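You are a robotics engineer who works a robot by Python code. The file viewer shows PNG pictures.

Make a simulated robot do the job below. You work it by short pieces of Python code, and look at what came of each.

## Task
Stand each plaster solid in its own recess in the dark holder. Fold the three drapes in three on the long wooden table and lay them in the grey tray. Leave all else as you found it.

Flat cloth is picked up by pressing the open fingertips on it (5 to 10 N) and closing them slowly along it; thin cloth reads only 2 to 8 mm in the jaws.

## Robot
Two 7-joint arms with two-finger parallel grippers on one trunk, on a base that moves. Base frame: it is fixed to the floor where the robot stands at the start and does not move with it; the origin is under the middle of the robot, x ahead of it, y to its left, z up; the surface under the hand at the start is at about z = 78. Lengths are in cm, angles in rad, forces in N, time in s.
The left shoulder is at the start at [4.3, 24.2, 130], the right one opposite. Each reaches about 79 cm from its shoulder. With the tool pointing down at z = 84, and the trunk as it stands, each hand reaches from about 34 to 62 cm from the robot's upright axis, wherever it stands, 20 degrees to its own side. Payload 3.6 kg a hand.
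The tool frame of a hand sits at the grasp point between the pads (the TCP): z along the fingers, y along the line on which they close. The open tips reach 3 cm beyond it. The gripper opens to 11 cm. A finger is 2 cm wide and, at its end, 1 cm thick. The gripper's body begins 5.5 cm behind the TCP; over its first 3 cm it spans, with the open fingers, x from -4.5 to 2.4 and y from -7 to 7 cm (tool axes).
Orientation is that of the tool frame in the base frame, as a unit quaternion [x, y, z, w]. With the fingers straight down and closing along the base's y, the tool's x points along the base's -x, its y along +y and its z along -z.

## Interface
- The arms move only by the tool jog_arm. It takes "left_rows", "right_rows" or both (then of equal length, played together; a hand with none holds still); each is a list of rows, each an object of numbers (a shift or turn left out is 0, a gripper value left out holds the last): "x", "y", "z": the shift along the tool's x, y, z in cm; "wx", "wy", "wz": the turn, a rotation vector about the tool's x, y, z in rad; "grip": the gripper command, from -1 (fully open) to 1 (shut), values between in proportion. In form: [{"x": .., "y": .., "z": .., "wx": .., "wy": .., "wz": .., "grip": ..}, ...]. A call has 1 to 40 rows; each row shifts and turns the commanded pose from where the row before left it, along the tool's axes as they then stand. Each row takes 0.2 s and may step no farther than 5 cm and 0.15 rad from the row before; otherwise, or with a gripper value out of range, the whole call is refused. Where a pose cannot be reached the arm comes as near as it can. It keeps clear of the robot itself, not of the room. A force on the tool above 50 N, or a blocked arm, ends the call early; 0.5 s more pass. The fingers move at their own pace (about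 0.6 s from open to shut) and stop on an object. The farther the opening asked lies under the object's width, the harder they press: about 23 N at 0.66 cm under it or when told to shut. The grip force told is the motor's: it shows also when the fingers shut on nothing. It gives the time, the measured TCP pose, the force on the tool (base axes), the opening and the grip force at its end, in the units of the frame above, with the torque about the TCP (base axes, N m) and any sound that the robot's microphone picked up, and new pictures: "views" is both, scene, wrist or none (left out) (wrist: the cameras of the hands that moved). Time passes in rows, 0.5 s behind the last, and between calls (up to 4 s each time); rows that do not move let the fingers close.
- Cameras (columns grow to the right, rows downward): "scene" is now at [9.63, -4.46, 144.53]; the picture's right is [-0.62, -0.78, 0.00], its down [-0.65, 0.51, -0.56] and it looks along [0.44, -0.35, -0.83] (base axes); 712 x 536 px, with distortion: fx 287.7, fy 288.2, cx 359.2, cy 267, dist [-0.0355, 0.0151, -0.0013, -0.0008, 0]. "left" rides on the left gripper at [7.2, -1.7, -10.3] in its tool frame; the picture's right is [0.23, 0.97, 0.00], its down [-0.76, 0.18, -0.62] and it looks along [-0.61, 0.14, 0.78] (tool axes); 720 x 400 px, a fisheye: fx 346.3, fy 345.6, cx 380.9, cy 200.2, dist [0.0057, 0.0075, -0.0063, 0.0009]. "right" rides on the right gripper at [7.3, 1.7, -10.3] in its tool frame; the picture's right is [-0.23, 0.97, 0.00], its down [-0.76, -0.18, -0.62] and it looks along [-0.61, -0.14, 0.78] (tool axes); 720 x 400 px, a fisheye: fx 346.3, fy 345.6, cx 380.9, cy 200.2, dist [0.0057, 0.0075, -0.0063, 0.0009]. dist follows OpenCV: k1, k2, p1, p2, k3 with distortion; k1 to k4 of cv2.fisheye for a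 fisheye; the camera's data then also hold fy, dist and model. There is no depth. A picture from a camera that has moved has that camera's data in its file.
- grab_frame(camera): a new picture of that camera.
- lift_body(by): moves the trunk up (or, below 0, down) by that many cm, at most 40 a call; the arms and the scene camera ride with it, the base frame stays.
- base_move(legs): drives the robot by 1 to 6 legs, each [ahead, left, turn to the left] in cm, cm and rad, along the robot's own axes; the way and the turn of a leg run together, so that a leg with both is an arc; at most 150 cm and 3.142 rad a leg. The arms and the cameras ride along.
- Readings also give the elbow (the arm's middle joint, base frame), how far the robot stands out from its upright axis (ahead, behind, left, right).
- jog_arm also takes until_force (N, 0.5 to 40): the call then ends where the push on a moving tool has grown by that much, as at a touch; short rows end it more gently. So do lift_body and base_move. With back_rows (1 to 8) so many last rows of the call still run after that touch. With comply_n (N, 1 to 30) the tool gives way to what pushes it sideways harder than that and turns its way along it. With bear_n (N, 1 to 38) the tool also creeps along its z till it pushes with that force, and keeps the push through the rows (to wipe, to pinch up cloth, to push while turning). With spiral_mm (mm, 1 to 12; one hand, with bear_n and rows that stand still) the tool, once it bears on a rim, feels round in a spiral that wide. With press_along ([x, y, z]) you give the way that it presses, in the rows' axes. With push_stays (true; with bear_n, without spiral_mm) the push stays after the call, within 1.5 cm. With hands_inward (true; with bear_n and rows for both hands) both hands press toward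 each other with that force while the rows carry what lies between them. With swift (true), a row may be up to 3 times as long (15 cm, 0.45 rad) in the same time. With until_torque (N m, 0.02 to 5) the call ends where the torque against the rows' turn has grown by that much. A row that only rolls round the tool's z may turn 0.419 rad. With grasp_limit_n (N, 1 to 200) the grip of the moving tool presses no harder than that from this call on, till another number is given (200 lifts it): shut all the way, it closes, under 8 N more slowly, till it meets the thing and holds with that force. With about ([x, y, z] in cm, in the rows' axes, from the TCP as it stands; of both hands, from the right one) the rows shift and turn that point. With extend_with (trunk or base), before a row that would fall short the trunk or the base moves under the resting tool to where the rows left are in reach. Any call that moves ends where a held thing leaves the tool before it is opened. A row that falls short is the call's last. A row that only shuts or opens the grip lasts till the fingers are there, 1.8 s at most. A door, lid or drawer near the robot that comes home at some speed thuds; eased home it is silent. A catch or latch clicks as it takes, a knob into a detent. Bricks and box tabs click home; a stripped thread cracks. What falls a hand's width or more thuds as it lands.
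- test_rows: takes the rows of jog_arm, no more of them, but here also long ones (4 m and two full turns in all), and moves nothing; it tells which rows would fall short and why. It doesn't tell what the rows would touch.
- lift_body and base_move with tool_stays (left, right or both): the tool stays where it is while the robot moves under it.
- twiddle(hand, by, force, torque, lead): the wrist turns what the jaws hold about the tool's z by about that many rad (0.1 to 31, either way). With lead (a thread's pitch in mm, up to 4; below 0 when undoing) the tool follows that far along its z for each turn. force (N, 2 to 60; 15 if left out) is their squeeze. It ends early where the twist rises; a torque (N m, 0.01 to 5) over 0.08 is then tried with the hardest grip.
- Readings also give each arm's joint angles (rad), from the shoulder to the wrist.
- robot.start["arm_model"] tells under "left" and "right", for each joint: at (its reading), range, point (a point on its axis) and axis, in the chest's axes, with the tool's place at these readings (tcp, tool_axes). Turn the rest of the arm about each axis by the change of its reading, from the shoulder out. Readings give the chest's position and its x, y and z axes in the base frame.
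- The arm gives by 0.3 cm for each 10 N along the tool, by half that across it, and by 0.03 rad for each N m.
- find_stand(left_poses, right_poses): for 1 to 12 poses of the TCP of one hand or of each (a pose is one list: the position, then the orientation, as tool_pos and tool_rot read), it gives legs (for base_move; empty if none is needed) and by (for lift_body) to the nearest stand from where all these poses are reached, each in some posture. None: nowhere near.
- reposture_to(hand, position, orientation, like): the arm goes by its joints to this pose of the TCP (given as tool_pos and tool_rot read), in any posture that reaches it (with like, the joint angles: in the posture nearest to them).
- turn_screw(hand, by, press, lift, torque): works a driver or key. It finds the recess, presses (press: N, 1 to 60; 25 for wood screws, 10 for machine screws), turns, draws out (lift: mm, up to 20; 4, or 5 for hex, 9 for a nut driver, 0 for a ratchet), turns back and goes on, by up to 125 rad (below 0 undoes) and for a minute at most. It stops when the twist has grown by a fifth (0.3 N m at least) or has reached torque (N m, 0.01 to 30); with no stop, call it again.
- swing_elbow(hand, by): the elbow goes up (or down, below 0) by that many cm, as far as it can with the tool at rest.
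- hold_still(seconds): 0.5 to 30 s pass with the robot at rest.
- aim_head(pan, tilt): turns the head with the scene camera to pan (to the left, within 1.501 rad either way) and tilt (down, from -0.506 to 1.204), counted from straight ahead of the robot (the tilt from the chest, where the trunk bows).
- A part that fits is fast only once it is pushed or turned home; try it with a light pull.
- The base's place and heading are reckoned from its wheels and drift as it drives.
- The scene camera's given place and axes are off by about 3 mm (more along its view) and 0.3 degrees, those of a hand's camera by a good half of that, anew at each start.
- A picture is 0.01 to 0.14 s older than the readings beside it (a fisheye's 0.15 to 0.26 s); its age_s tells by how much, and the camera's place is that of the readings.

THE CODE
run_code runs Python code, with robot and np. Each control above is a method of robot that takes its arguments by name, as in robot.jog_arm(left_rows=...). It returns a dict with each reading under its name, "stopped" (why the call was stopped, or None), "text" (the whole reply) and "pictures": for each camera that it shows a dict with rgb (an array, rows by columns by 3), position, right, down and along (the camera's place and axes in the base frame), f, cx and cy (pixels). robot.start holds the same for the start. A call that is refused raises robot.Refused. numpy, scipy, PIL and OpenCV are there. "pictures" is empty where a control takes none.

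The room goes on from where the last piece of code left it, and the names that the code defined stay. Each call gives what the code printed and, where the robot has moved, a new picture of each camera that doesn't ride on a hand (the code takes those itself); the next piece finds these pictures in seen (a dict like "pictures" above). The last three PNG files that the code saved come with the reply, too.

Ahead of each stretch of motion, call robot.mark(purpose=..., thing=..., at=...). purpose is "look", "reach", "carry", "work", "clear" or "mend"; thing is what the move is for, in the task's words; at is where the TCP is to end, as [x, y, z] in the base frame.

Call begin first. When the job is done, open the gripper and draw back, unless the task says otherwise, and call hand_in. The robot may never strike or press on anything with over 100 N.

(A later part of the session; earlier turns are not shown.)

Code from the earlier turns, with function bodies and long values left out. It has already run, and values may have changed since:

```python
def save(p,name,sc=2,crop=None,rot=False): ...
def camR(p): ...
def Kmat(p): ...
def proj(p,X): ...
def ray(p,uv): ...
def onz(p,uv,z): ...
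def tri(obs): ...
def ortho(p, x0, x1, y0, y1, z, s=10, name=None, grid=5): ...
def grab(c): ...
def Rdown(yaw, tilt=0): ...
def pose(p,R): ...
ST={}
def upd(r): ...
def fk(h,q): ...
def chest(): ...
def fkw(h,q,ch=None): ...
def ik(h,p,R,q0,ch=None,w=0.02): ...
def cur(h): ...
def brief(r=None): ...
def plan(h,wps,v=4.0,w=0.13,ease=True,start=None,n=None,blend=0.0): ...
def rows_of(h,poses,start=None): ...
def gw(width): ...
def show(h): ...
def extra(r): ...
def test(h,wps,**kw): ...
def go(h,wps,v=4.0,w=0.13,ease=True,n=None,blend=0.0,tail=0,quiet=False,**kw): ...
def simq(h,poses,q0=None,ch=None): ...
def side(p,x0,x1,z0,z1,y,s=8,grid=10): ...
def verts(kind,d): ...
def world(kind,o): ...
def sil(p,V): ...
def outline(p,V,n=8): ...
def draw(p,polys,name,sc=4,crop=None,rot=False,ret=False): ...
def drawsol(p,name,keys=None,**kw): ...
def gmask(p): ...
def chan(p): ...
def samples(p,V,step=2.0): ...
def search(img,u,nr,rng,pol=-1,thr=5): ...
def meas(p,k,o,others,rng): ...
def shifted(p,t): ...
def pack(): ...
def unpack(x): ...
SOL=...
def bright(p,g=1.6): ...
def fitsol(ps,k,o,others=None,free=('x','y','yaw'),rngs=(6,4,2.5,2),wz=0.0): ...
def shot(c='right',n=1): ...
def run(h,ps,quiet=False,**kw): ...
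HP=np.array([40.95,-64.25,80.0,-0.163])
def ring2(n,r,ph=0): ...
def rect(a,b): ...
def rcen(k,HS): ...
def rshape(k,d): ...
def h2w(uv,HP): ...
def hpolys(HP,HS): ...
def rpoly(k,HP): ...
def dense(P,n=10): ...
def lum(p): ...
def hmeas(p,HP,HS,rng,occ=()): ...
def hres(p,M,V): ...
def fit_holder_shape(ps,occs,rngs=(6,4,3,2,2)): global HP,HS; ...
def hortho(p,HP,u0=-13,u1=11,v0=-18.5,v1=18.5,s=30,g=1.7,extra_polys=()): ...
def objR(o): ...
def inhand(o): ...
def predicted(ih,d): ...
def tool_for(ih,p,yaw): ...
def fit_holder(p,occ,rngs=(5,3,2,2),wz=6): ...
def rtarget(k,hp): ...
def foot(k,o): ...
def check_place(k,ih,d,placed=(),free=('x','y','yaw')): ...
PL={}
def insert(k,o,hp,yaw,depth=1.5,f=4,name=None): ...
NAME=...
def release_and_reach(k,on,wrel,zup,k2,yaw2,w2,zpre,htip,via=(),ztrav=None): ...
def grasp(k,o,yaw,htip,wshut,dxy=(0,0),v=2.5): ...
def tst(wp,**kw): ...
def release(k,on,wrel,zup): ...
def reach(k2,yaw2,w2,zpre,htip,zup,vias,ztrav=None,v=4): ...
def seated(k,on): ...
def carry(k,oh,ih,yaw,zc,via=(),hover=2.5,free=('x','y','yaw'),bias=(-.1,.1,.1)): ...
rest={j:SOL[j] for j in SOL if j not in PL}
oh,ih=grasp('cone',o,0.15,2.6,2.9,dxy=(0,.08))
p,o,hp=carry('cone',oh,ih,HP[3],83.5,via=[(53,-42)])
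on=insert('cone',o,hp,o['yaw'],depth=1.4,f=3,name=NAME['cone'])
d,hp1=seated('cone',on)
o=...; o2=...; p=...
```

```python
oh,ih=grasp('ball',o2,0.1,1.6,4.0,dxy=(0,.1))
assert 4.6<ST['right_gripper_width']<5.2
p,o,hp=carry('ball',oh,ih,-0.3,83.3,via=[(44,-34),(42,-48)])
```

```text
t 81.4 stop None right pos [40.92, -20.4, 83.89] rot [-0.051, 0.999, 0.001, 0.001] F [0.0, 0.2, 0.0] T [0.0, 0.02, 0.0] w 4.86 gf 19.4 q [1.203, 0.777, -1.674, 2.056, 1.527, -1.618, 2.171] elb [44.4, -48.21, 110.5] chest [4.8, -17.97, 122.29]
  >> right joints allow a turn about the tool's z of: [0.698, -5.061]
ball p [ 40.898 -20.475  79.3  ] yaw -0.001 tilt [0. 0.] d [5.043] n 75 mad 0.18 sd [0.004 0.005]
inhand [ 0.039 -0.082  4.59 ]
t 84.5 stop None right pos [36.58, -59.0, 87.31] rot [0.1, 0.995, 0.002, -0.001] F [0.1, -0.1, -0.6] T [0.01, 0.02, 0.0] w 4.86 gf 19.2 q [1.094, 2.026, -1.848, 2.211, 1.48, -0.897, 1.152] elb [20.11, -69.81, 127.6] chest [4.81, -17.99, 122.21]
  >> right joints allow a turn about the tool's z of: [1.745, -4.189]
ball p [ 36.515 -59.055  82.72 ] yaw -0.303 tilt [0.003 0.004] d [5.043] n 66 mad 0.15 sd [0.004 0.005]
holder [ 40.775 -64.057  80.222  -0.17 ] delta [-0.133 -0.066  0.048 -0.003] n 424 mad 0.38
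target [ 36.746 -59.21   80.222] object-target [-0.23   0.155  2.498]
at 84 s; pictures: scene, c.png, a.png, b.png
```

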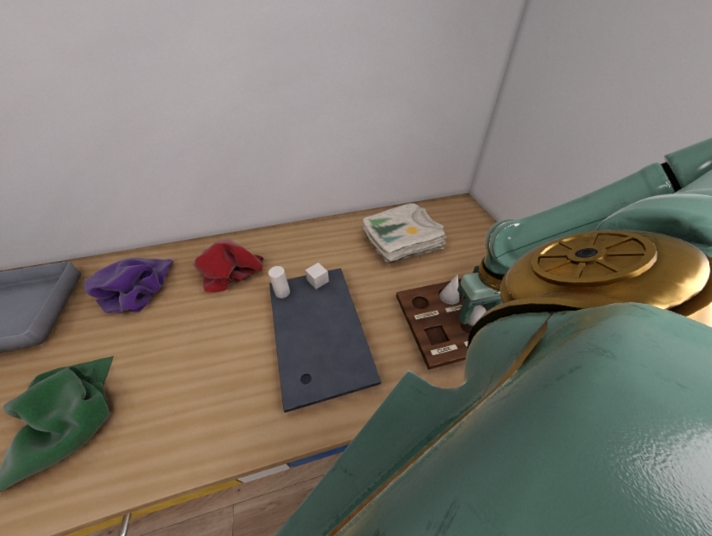

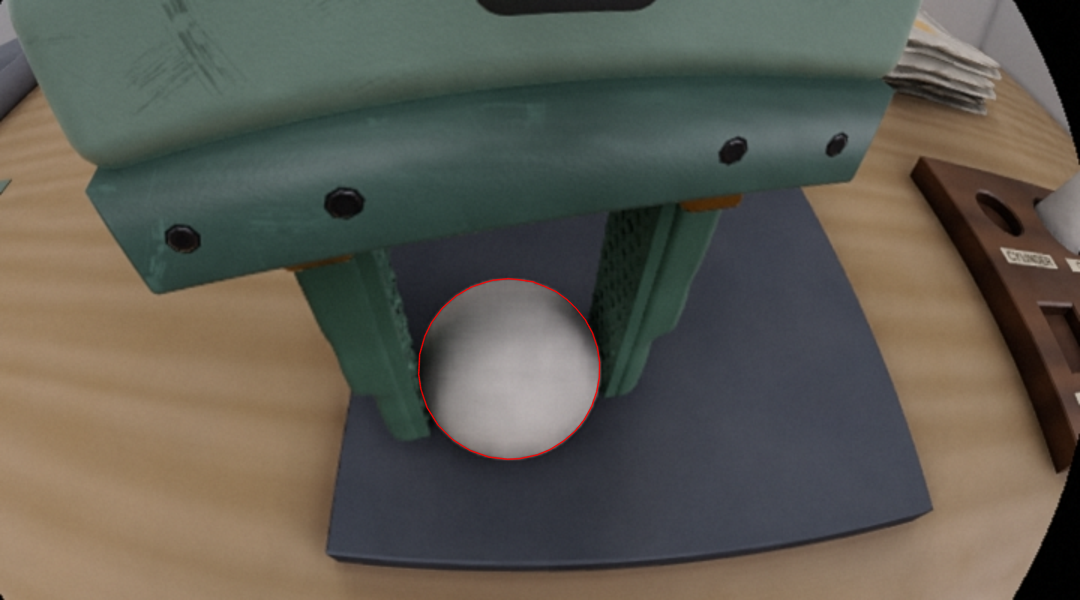

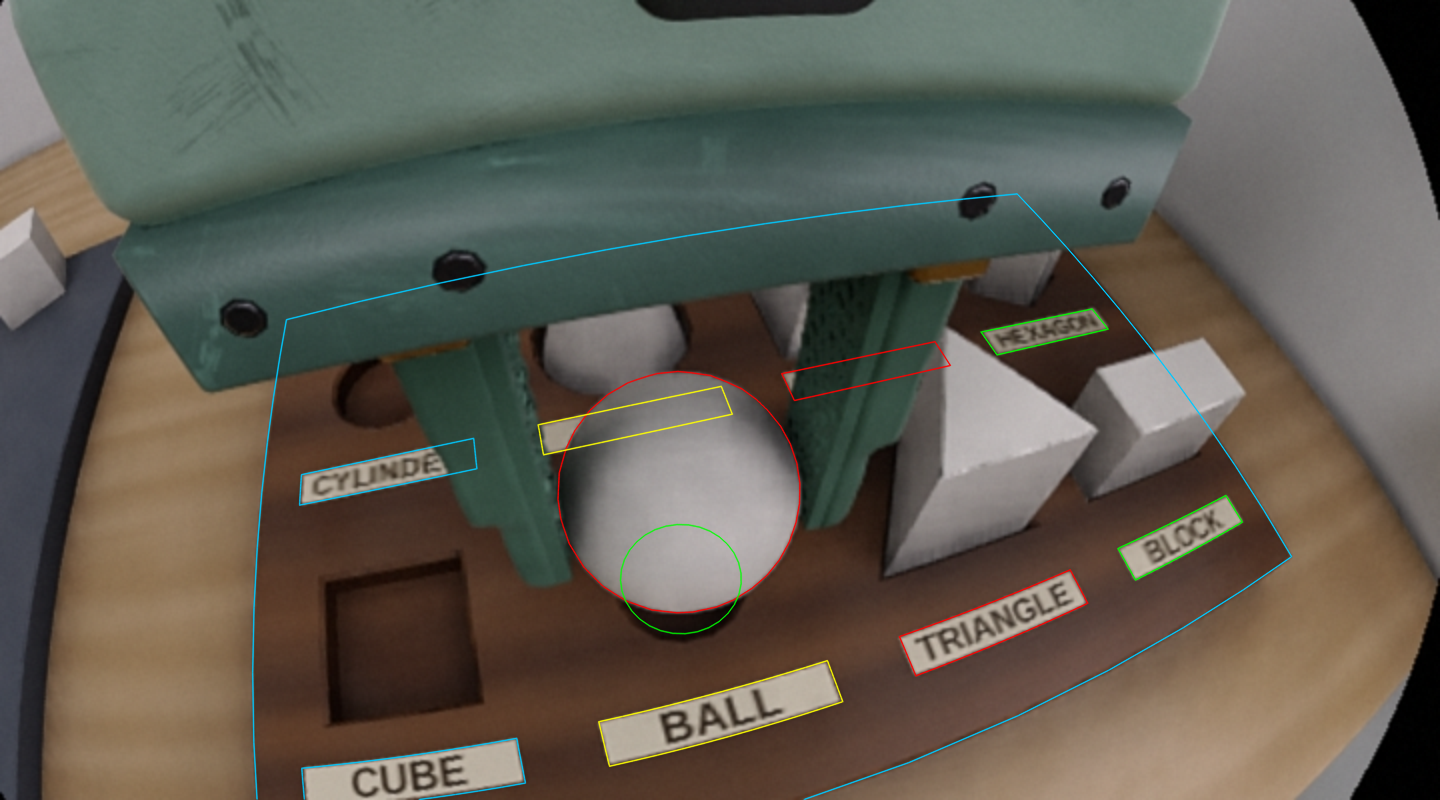

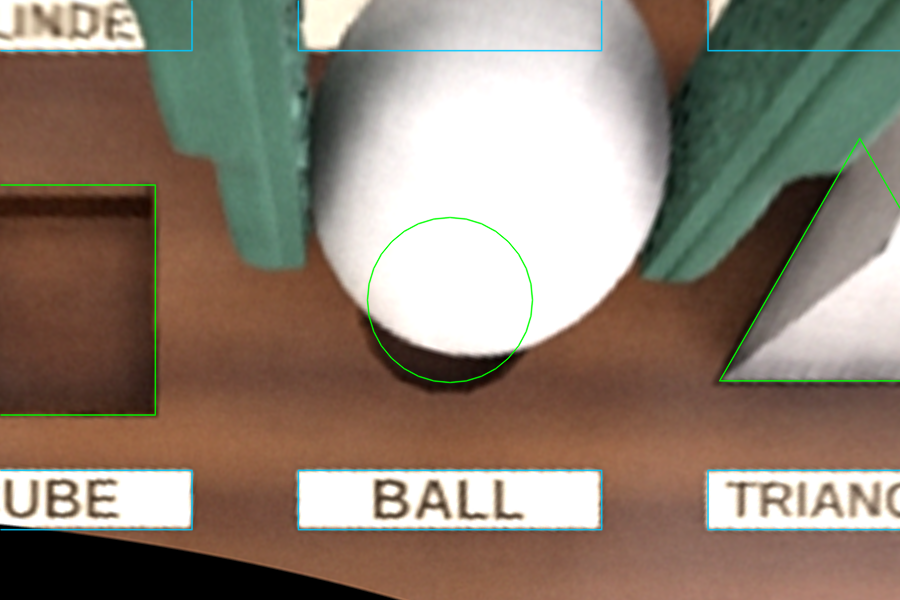

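```python
on=insert('ball',o,hp,o['yaw'],depth=1.3,f=3,name=NAME['ball'])
d,hp1=seated('ball',on)
if d[2]<-.4:
    release('ball',on,6.0,89)
    res=reach('cyl',0.2,6.0,92,3.5,89,[[[38.5,-53,91],[48,-42,93]],[[38,-53,91],[45,-42,93]],[[39,-53,92],[52,-45,95]]],ztrav=93.3)
    if res:
        p,o=res;o2=fitsol([p],'cyl',o,{},free=('x','y','d0','d1'))
```

```text
t 87.5 stop stopped in row 11 (right hand): the force on the tool changed by as much as was asked; the commanded pose now lies on the row's line, as far along as the tool got right pos [36.91, -59.08, 83.78] rot [0.101, 0.995, 0.0, 0.004] F [1.7, -1.1, 1.9] T [-0.01, -0.02, 0.0] w 4.86 gf 19.5 q [1.091, 1.923, -1.937, 2.133, 1.353, -0.794, 1.213] elb [22.7, -69.69, 125.81] chest [4.82, -17.99, 122.21]
  >> right joints allow a turn about the tool's z of: [1.745, -4.189]
  >> stopped in row 11 (right hand): the force on the tool changed by as much as was asked; the commanded pose now lies on the row's line, as far along as the tool got
base below top by 1.0317441521391544 xy err [0.143 0.052]
holder [ 40.857 -64.003  80.192  -0.17 ] delta [-0.051 -0.012  0.019 -0.003] n 489 mad 0.50
rel [ 0.063 -0.001 -1.002]
  >> right joints allow a turn about the tool's z of: [1.745, -4.189]
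t 91.8 stop None right pos [65.85, -21.78, 92.01] rot [-0.099, 0.995, 0.002, -0.002] F [0.2, -0.3, 0.0] T [0.04, 0.02, -0.01] w 5.98 gf 0.1 q [1.353, 0.641, -1.332, 1.169, 1.883, -1.81, 1.307] elb [46.7, -43.31, 113.9] chest [4.81, -17.98, 122.23]
  >> right joints allow a turn about the tool's z of: [1.745, -4.363]
cyl p [ 65.399 -21.717  79.3  ] yaw 0.001 tilt [0. 0.] d [3.92 8.05] n 138 mad 0.17 sd [0.005 0.004]
cyl p [ 65.392 -21.719  79.3  ] yaw 0.001 tilt [0. 0.] d [3.889 8.069] n 140 mad 0.14 sd [0.015 0.003 0.014 0.038]
at 92 s; pictures: scene, c.png, a.png
```

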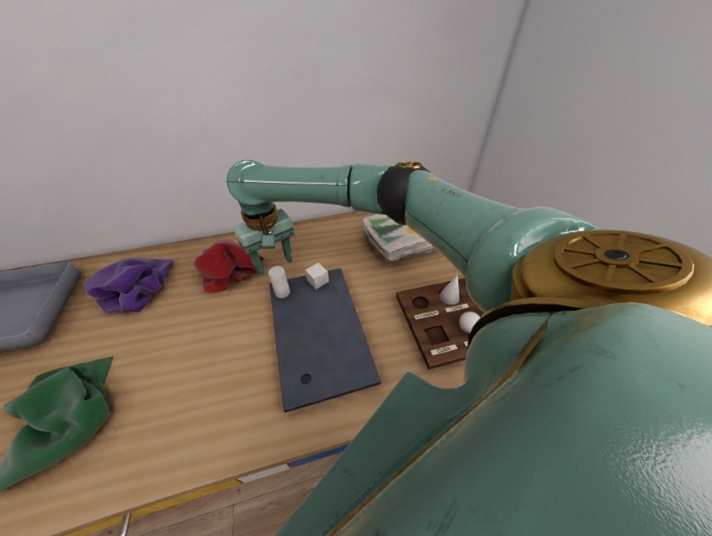

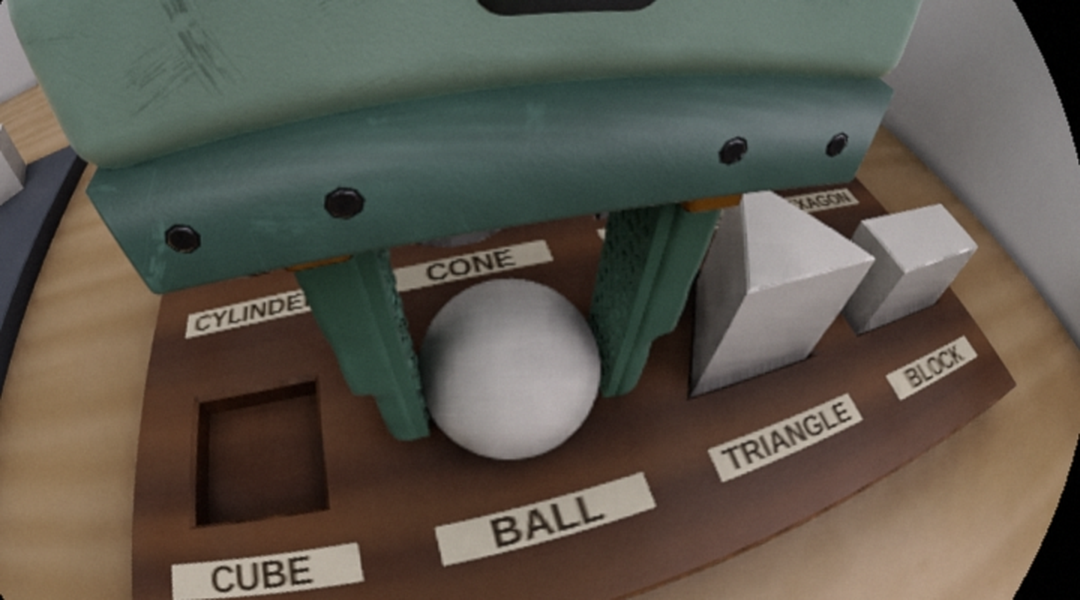

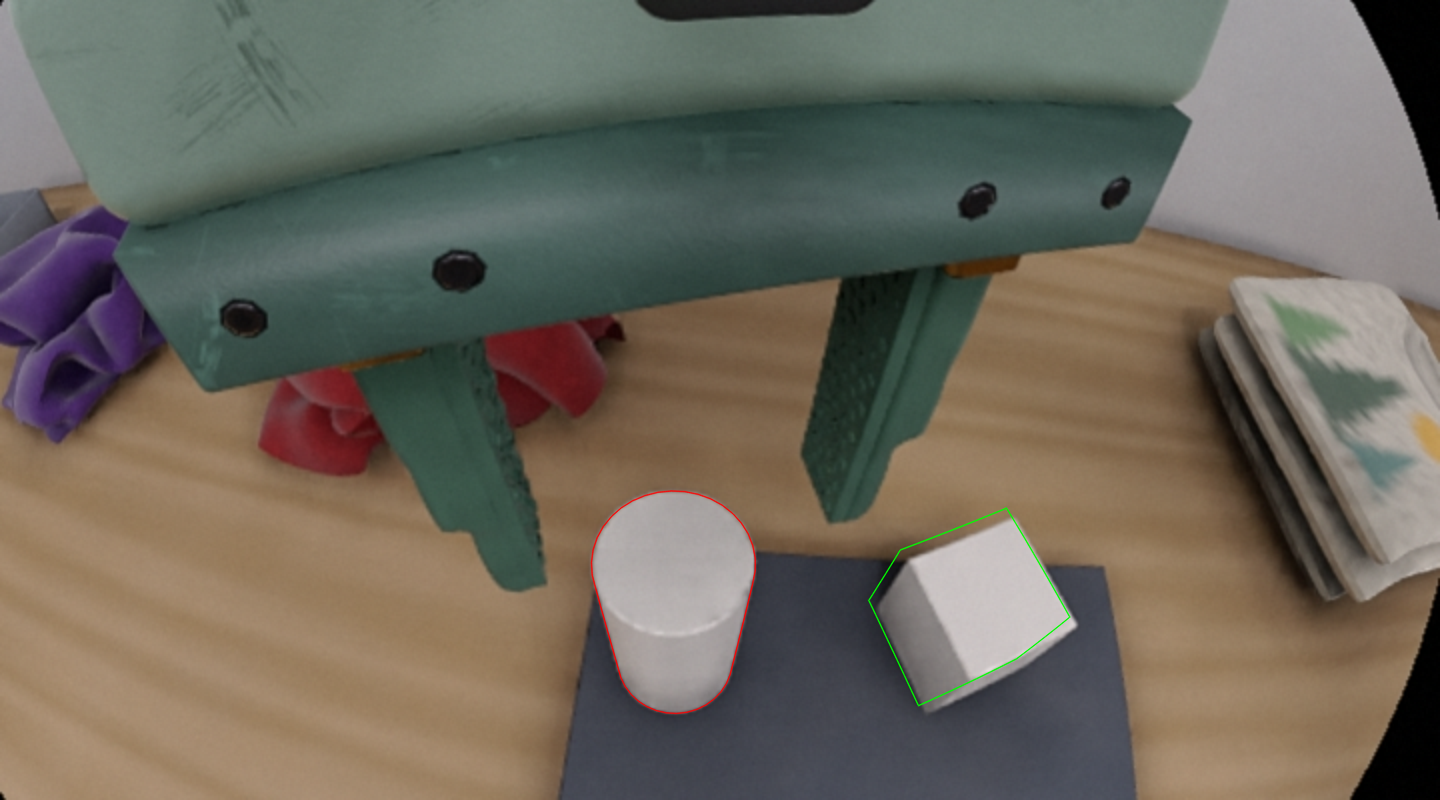

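```python
RC=p
SOL['cube']=fitsol([p],'cube',dict(SOL['cube'],p=SOL['cube']['p']+[-.3,-.3,0]),{},free=('x','y','yaw','d0','d1'),rngs=(6,4,2))
oh,ih=grasp('cyl',o2,0.2,3.5,2.9,dxy=(0,.1))
assert 3.5<ST['right_gripper_width']<4.1
p,o,hp=carry('cyl',oh,ih,-0.15,84.3,via=[(58,-27),(53,-39)])
```

```text
cube p [ 65.358 -31.674  79.3  ] yaw 0.284 tilt [0. 0.] d [4.292 4.139] n 138 mad 0.06 sd [0.008 0.01  0.003 0.014 0.027]
t 94.4 stop None right pos [65.38, -21.6, 85.78] rot [-0.099, 0.995, 0.0, 0.001] F [0.3, 1.1, 3.2] T [0.15, 0.02, 0.01] w 3.74 gf 19.9 q [1.248, 0.588, -1.332, 1.08, 1.756, -1.662, 1.211] elb [45.92, -42.21, 110.92] chest [4.8, -17.95, 122.23]
  >> right joints allow a turn about the tool's z of: [1.745, -4.189]
cyl p [ 65.51  -21.709  79.3  ] yaw 0.001 tilt [0. 0.] d [3.889 8.069] n 69 mad 0.17 sd [0.006 0.005]
inhand [-0.094 -0.131  6.48 ]
t 97.3 stop None right pos [47.54, -52.63, 89.25] rot [-0.026, 1.0, -0.003, 0.001] F [0.1, 0.0, -0.9] T [0.01, 0.02, 0.0] w 3.74 gf 20.8 q [0.962, 1.733, -1.417, 2.046, 1.719, -1.201, 1.086] elb [28.61, -68.13, 123.8] chest [4.81, -17.99, 122.23]
  >> right joints allow a turn about the tool's z of: [1.92, -4.014]
cyl p [ 47.674 -52.823  82.771] yaw -0.145 tilt [-0.006 -0.   ] d [3.889 8.069] n 76 mad 0.15 sd [0.005 0.004]
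holder [ 40.886 -63.932  80.331  -0.172] delta [-0.022  0.06   0.157 -0.005] n 291 mad 0.45
target [ 47.704 -52.639  80.331] object-target [-0.03  -0.183  2.44 ]
at 97 s; pictures: scene, c.png, a.png, b.png
```

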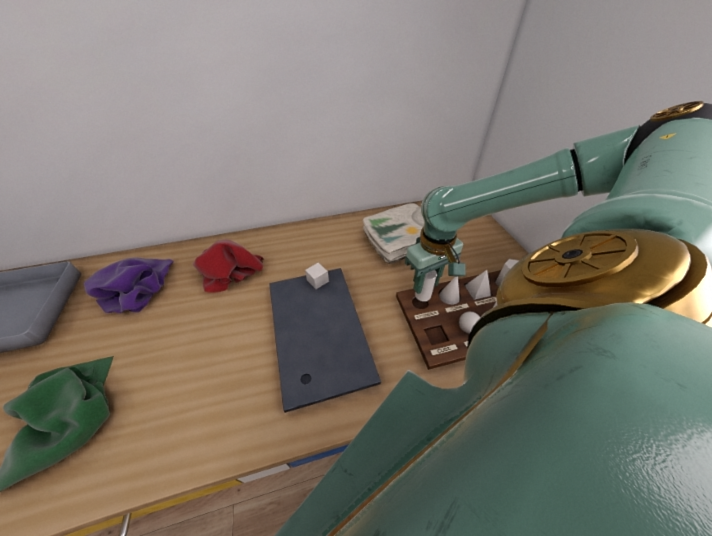

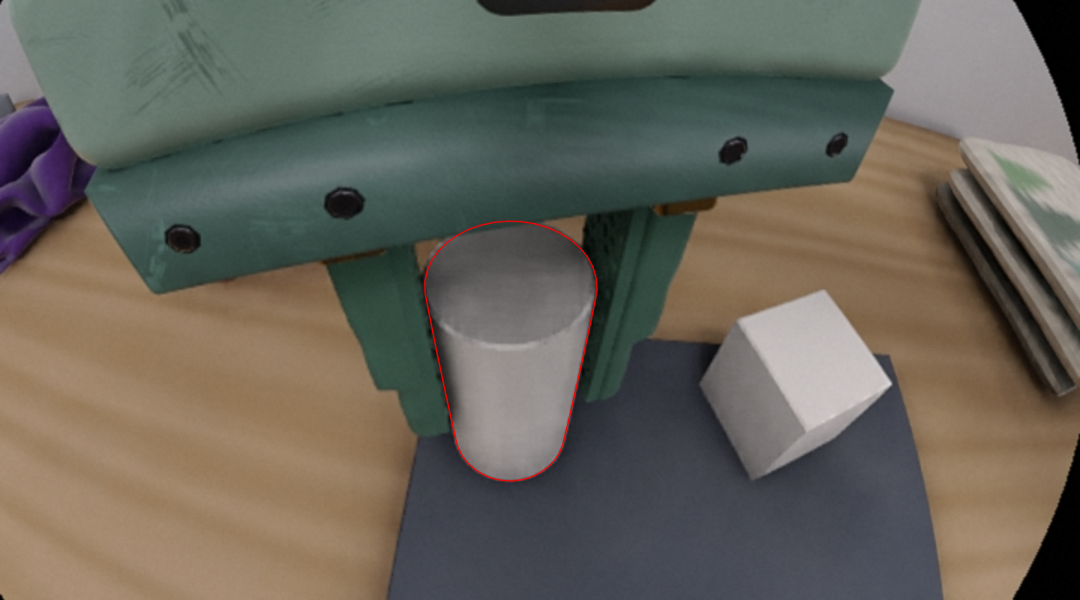

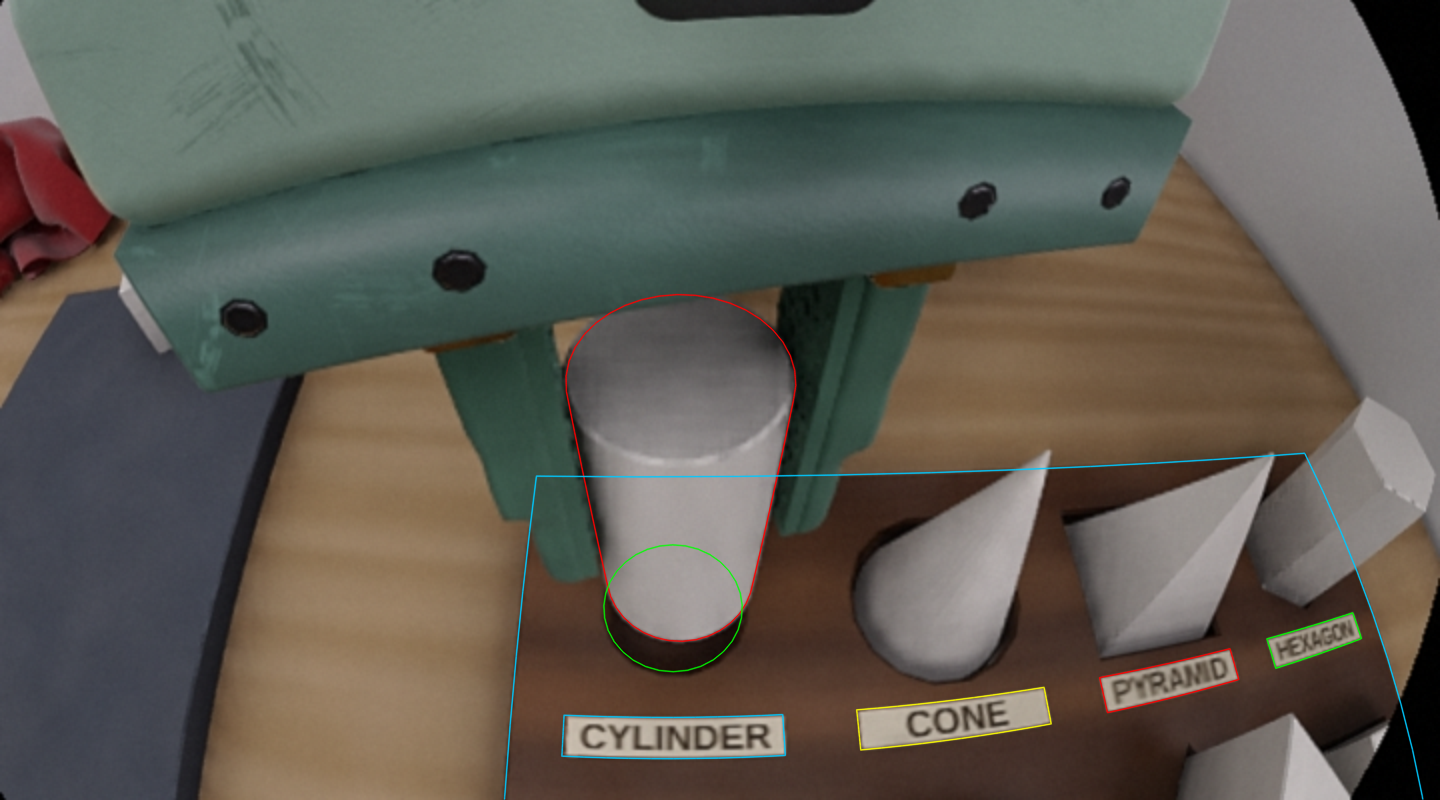

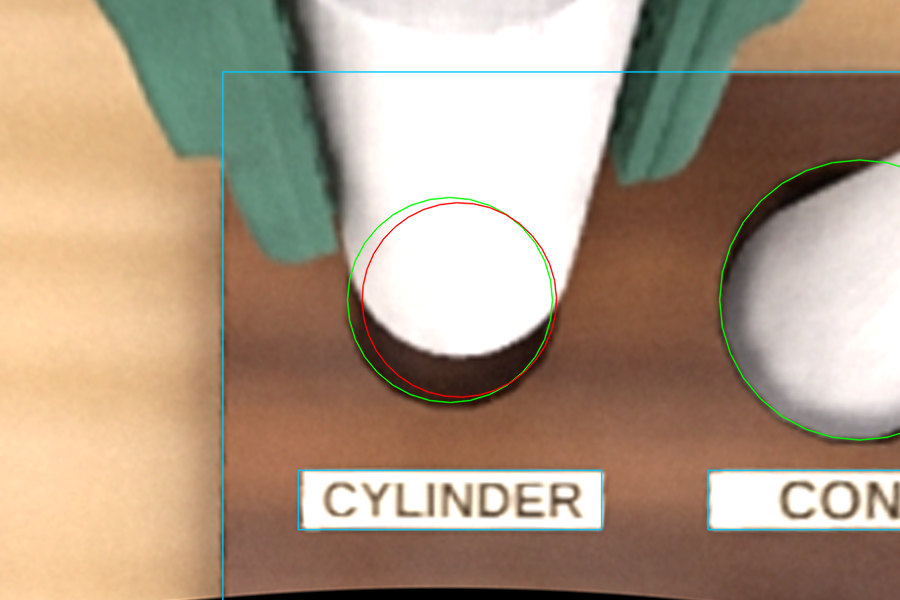

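```python
o['p']=o['p']+[.05,.04,0]
on=insert('cyl',o,hp,o['yaw'],depth=1.4,f=3,name=NAME['cyl'])
d,hp1=seated('cyl',on)
if d[2]<-.5:
    release('cyl',on,5.4,91.7)
    res=reach('cube',SOL['cube']['yaw'],6.3,88.5,2.0,91.7,[[[51,-48,92.5]],[[50,-46,93]]],ztrav=90.5)
    if res: p,o=res
```

```text
t 100.0 stop stopped in row 11 (right hand): the force on the tool changed by as much as was asked; the commanded pose now lies on the row's line, as far along as the tool got right pos [47.53, -52.44, 86.13] rot [-0.026, 1.0, 0.001, 0.003] F [0.7, -0.5, 0.0] T [0.0, -0.04, 0.0] w 3.74 gf 20.4 q [0.92, 1.676, -1.461, 1.997, 1.635, -1.101, 1.08] elb [29.8, -67.6, 122.52] chest [4.81, -17.99, 122.23]
  >> right joints allow a turn about the tool's z of: [1.92, -4.014]
  >> stopped in row 11 (right hand): the force on the tool changed by as much as was asked; the commanded pose now lies on the row's line, as far along as the tool got
base below top by 0.6800489000631131 xy err [0.034 0.099]
holder [ 40.82  -63.925  80.295  -0.172] delta [-0.088  0.067  0.122 -0.005] n 277 mad 0.59
rel [ 0.1    0.092 -0.644]
  >> right joints allow a turn about the tool's z of: [1.92, -4.014]
t 103.0 stop None right pos [65.26, -31.59, 88.55] rot [-0.143, 0.99, -0.001, -0.001] F [0.1, 0.1, 0.2] T [-0.01, 0.01, 0.01] w 6.27 gf 0.0 q [1.187, 0.869, -1.23, 1.306, 1.81, -1.73, 1.079] elb [44.1, -50.8, 112.3] chest [4.81, -17.96, 122.31]
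  >> right joints allow a turn about the tool's z of: [1.92, -4.014]
cube p [ 65.681 -31.271  79.3  ] yaw 0.280 tilt [0. 0.] d [4.292 4.139] n 166 mad 0.20 sd [0.004 0.004 0.002]
at 103 s; pictures: scene, c.png, a.png
```

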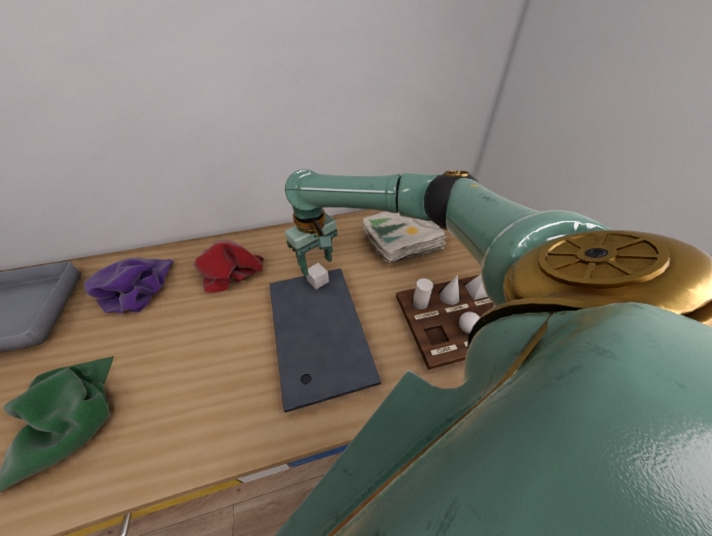

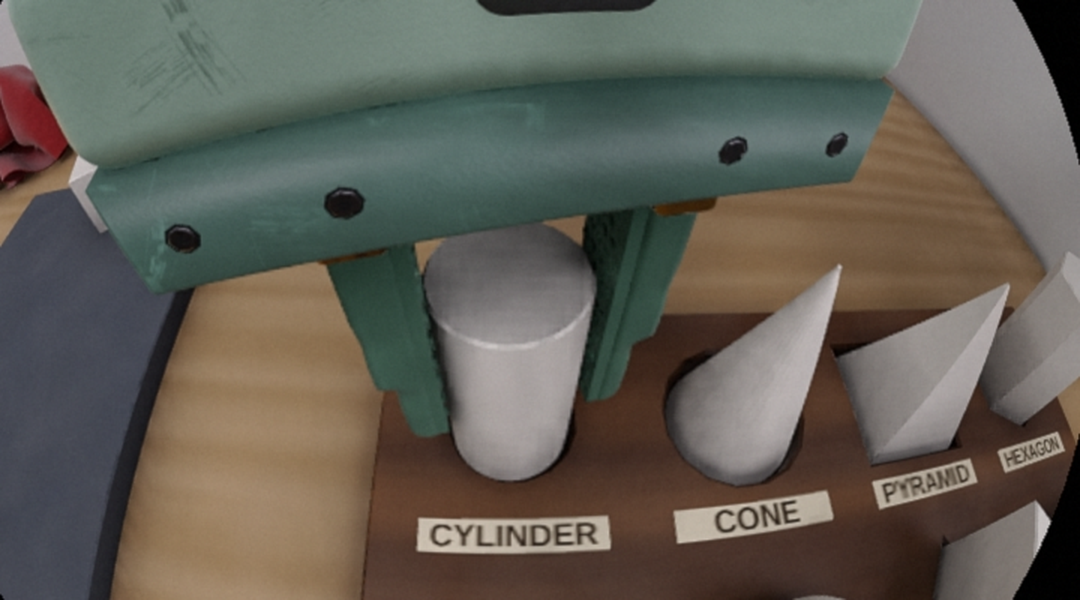

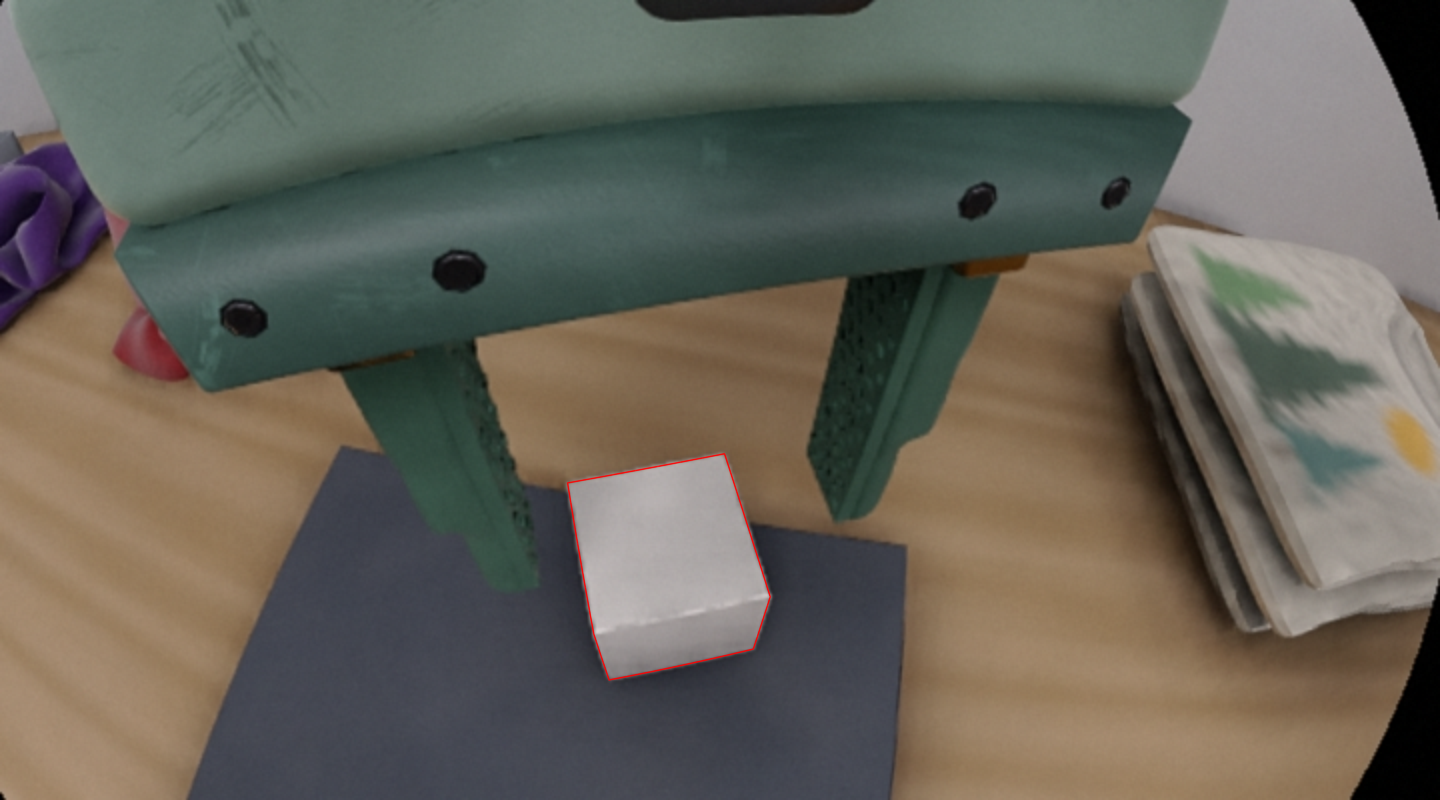

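```python
oh,ih=grasp('cube',o,o['yaw'],2.0,3.3,dxy=(0,.1))
assert 3.9<ST['right_gripper_width']<4.5
p,o,hp=carry('cube',oh,ih,-0.172,83.5,via=[(50,-37),(41,-43.5)],bias=(-.05,0,.1))
```

```text
t 104.7 stop None right pos [65.71, -31.27, 84.31] rot [-0.139, 0.99, 0.001, 0.001] F [-0.6, -1.4, 1.5] T [0.01, 0.0, -0.01] w 4.13 gf 20.3 q [1.124, 0.801, -1.225, 1.185, 1.726, -1.621, 0.99] elb [43.9, -49.11, 110.29] chest [4.76, -17.98, 122.33]
  >> right joints allow a turn about the tool's z of: [1.92, -4.014]
cube p [ 65.576 -31.398  79.3  ] yaw 0.275 tilt [0. 0.] d [4.292 4.139] n 138 mad 0.76 sd [0.006 0.007 0.003]
inhand [ 0.175 -0.094  5.009]
t 108.1 stop None right pos [38.41, -50.89, 87.63] rot [0.082, 0.997, 0.0, 0.0] F [0.1, -0.3, -0.9] T [0.04, 0.01, 0.0] w 4.13 gf 20.1 q [0.812, 1.843, -1.51, 2.337, 1.382, -1.011, 1.539] elb [26.49, -68.49, 126.42] chest [4.85, -17.99, 122.15]
  >> right joints allow a turn about the tool's z of: [1.396, -4.538]
cube p [ 38.215 -51.016  82.621] yaw -0.179 tilt [-0.001  0.003] d [4.292 4.139] n 130 mad 0.86 sd [0.006 0.007 0.003]
holder [ 40.941 -63.824  80.266  -0.17 ] delta [ 0.033  0.167  0.093 -0.004] n 338 mad 0.51
target [ 38.305 -50.899  80.266] object-target [-0.09  -0.117  2.354]
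at 108 s; pictures: scene, c.png, a.png, b.png
```

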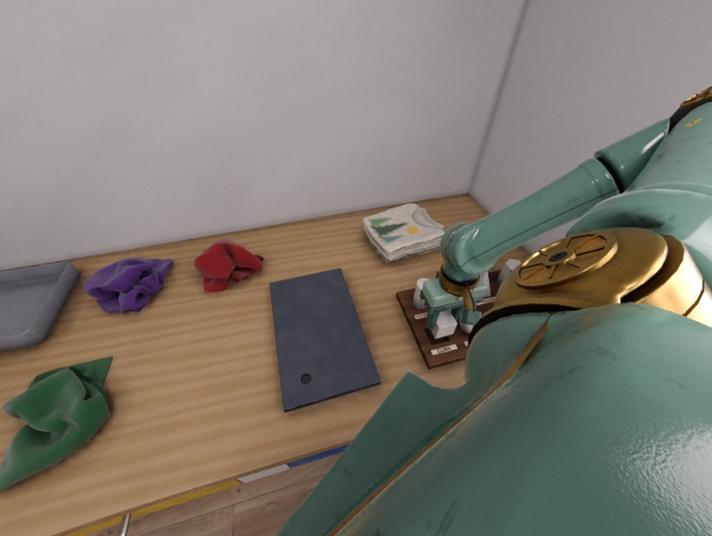

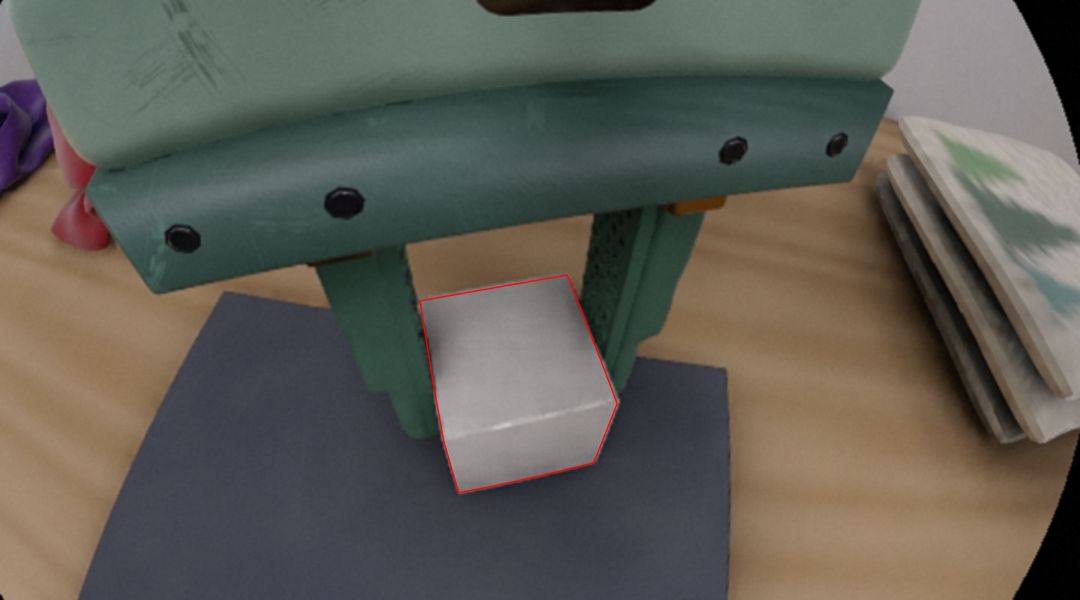

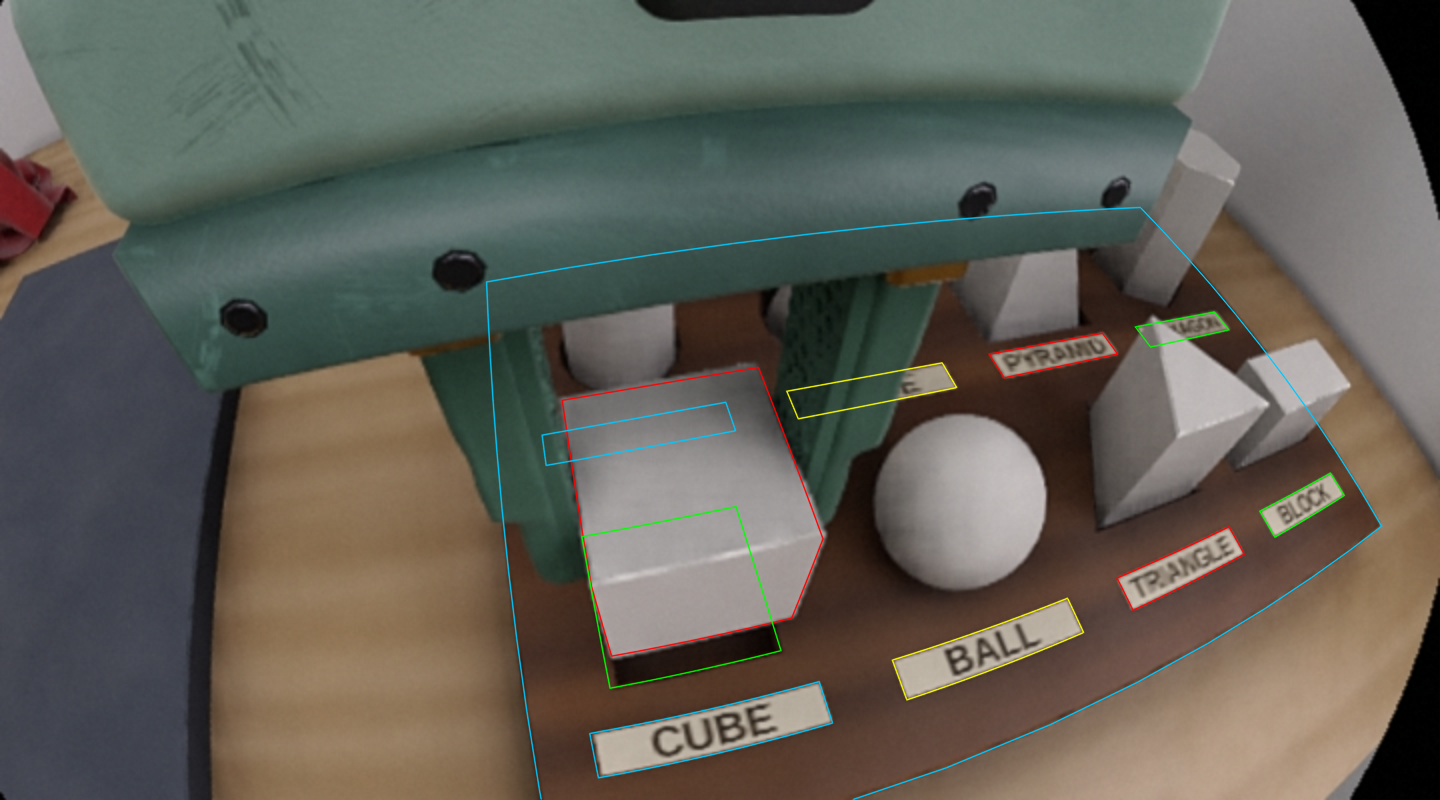

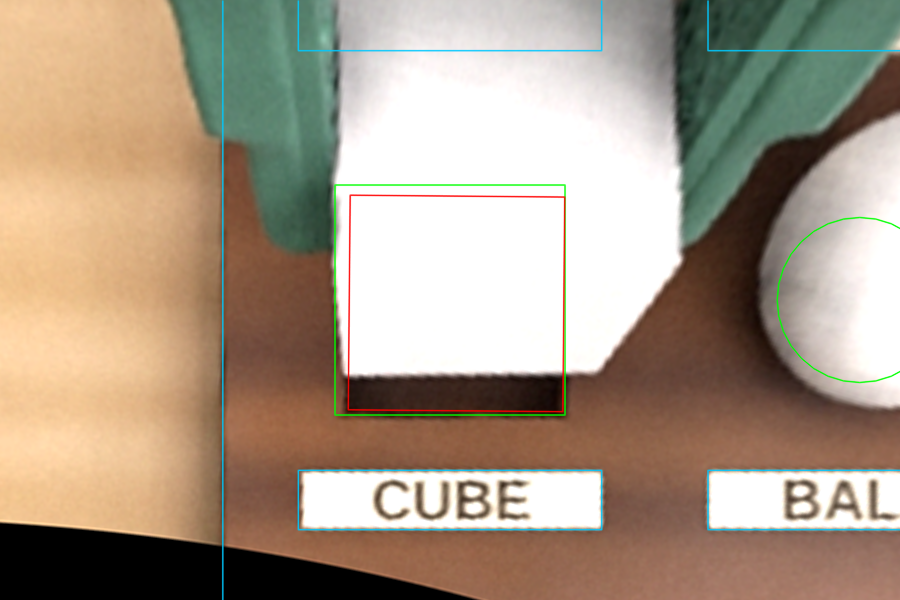

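```python
o=fitsol(p,'cube',dict(o,d=[4.3,4.25]),{},free=('x','y','z','yaw'),rngs=(3,2,2))
on=insert('cube',o,hp,hp[3],depth=1.4,f=3,name=NAME['cube'])
d,hp1=seated('cube',on)
if d[2]<-.5: release('cube',on,5.7,96)
brief()
```

```text
cube p [ 38.167 -50.967  82.71 ] yaw -0.159 tilt [-0.001  0.003] d [4.3  4.25] n 143 mad 0.18 sd [0.006 0.006 0.011 0.002]
t 111.0 stop stopped in row 12 (right hand): the force on the tool changed by as much as was asked; the commanded pose now lies on the row's line, as far along as the tool got right pos [38.56, -50.85, 84.47] rot [0.09, 0.996, 0.003, 0.005] F [0.5, -1.1, 0.9] T [0.04, -0.01, 0.0] w 4.13 gf 19.9 q [0.78, 1.763, -1.562, 2.267, 1.264, -0.941, 1.593] elb [28.08, -68.18, 124.41] chest [4.84, -17.99, 122.15]
  >> right joints allow a turn about the tool's z of: [1.396, -4.538]
  >> stopped in row 12 (right hand): the force on the tool changed by as much as was asked; the commanded pose now lies on the row's line, as far along as the tool got
base below top by 0.7191742131329164 xy err [0.062 0.002]
holder [ 40.868 -63.923  80.221  -0.169] delta [-0.04   0.068  0.048 -0.002] n 369 mad 0.60
rel [ 0.151  0.103 -0.674]
  >> right joints allow a turn about the tool's z of: [1.396, -4.538]
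time 111.6; stopped None; left_tool_pos [12.26, 27.35, 99.42]; left_tool_rot [0.55, 0.835, 0.001, 0.001]; left_force [-0.1, -0.1, -0.5]; left_gripper_width 11.0; left_grip_force 0.2; left_joint angles [1.524, 1.637, -1.552, 2.384, 2.012, -1.758, -0.3]; left_elbow [-15.9, 33.6, 121.89]; right_tool_pos [38.5, -50.8, 84.43]; right_tool_rot [0.09, 0.996, 0.003, 0.005]; right_force [0.0, -0.2, 0.0]; right_torque [0.02, -0.01, 0.0]; right_gripper_width 5.72; right_grip_force 0.1; right_joint angles [0.78, 1.761, -1.564, 2.267, 1.258, -0.941, 1.599]; right_elbow [28.1, -68.2, 124.3]; robot x, y, heading [0.81, -19.78, 0.439]; stands out [37.0, 30.0, 62.0, 62.0]; chest position [4.85, -17.99, 122.15];
at 112 s; pictures: scene, c.png
```

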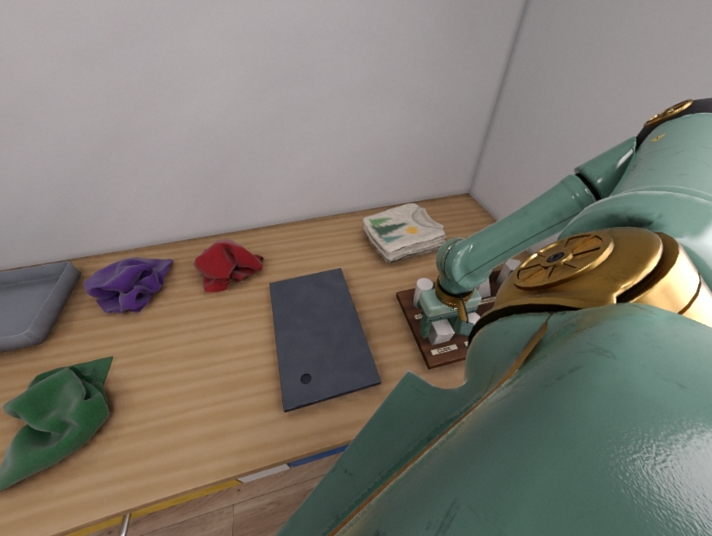

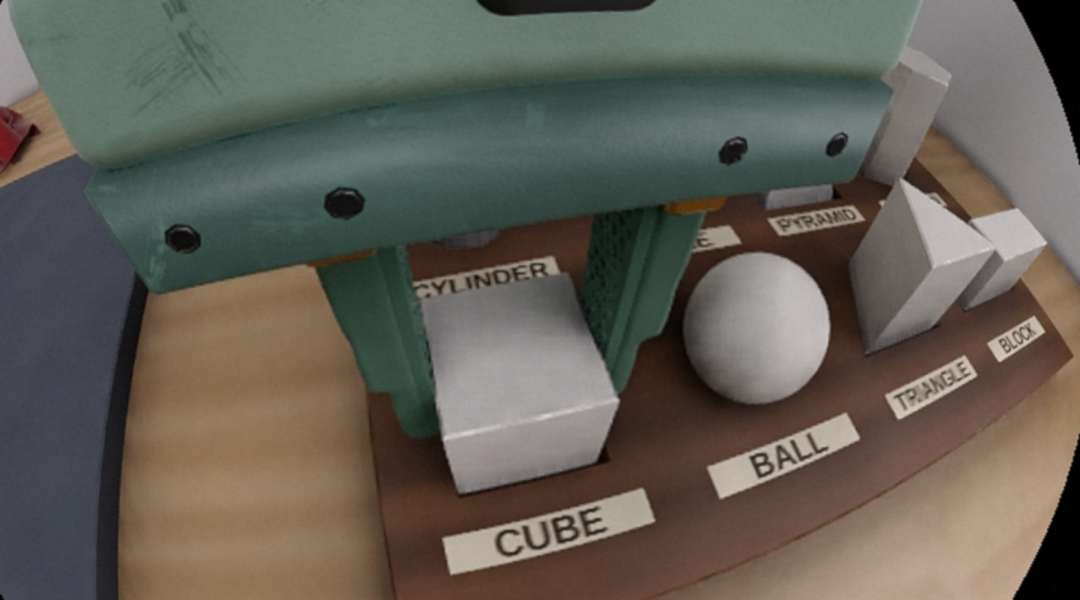

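```python
p0,R0_=cur('right')
wp=[(p0+[0,0,5],None),([39,-48,94.5],Rdown(-.25)),([42,-43,97],Rdown(-.3))]
t=test('right',wp,blend=.7);assert 'every row' in t
robot.mark(purpose='clear',thing=NAME['cube'],at=[42,-43,97])
go('right',wp,blend=.7)
p=shot('right',4);hp1=fit_holder(p,[outline(p,world(j,PL[j])) for j in PL])
NOM={k:dict(PL[k],p=rtarget(k,hp1)-[0,0,.8],tilt=[0,0]) for k in PL}
draw(p,[outline(p,world(k,NOM[k])) for k in NOM],'a.png',sc=None,rot=True);save(p,'b.png',2,rot=True)
```

```text
6 rows: every row is in reach
t 113.3 stop None right pos [42.07, -43.0, 97.05] rot [0.15, 0.989, -0.003, -0.001] F [0.0, -0.2, 0.0] T [0.02, 0.0, -0.01] w 5.72 gf 0.1 q [0.841, 1.717, -1.033, 2.435, 1.862, -1.543, 1.958] elb [29.6, -67.6, 124.5] chest [4.85, -17.98, 122.15]
  >> right joints allow a turn about the tool's z of: [1.047, -4.887]
holder [ 40.775 -63.872  80.317  -0.175] delta [-0.133  0.119  0.143 -0.008] n 343 mad 0.16
at 113 s; pictures: scene, a.png, b.png
```

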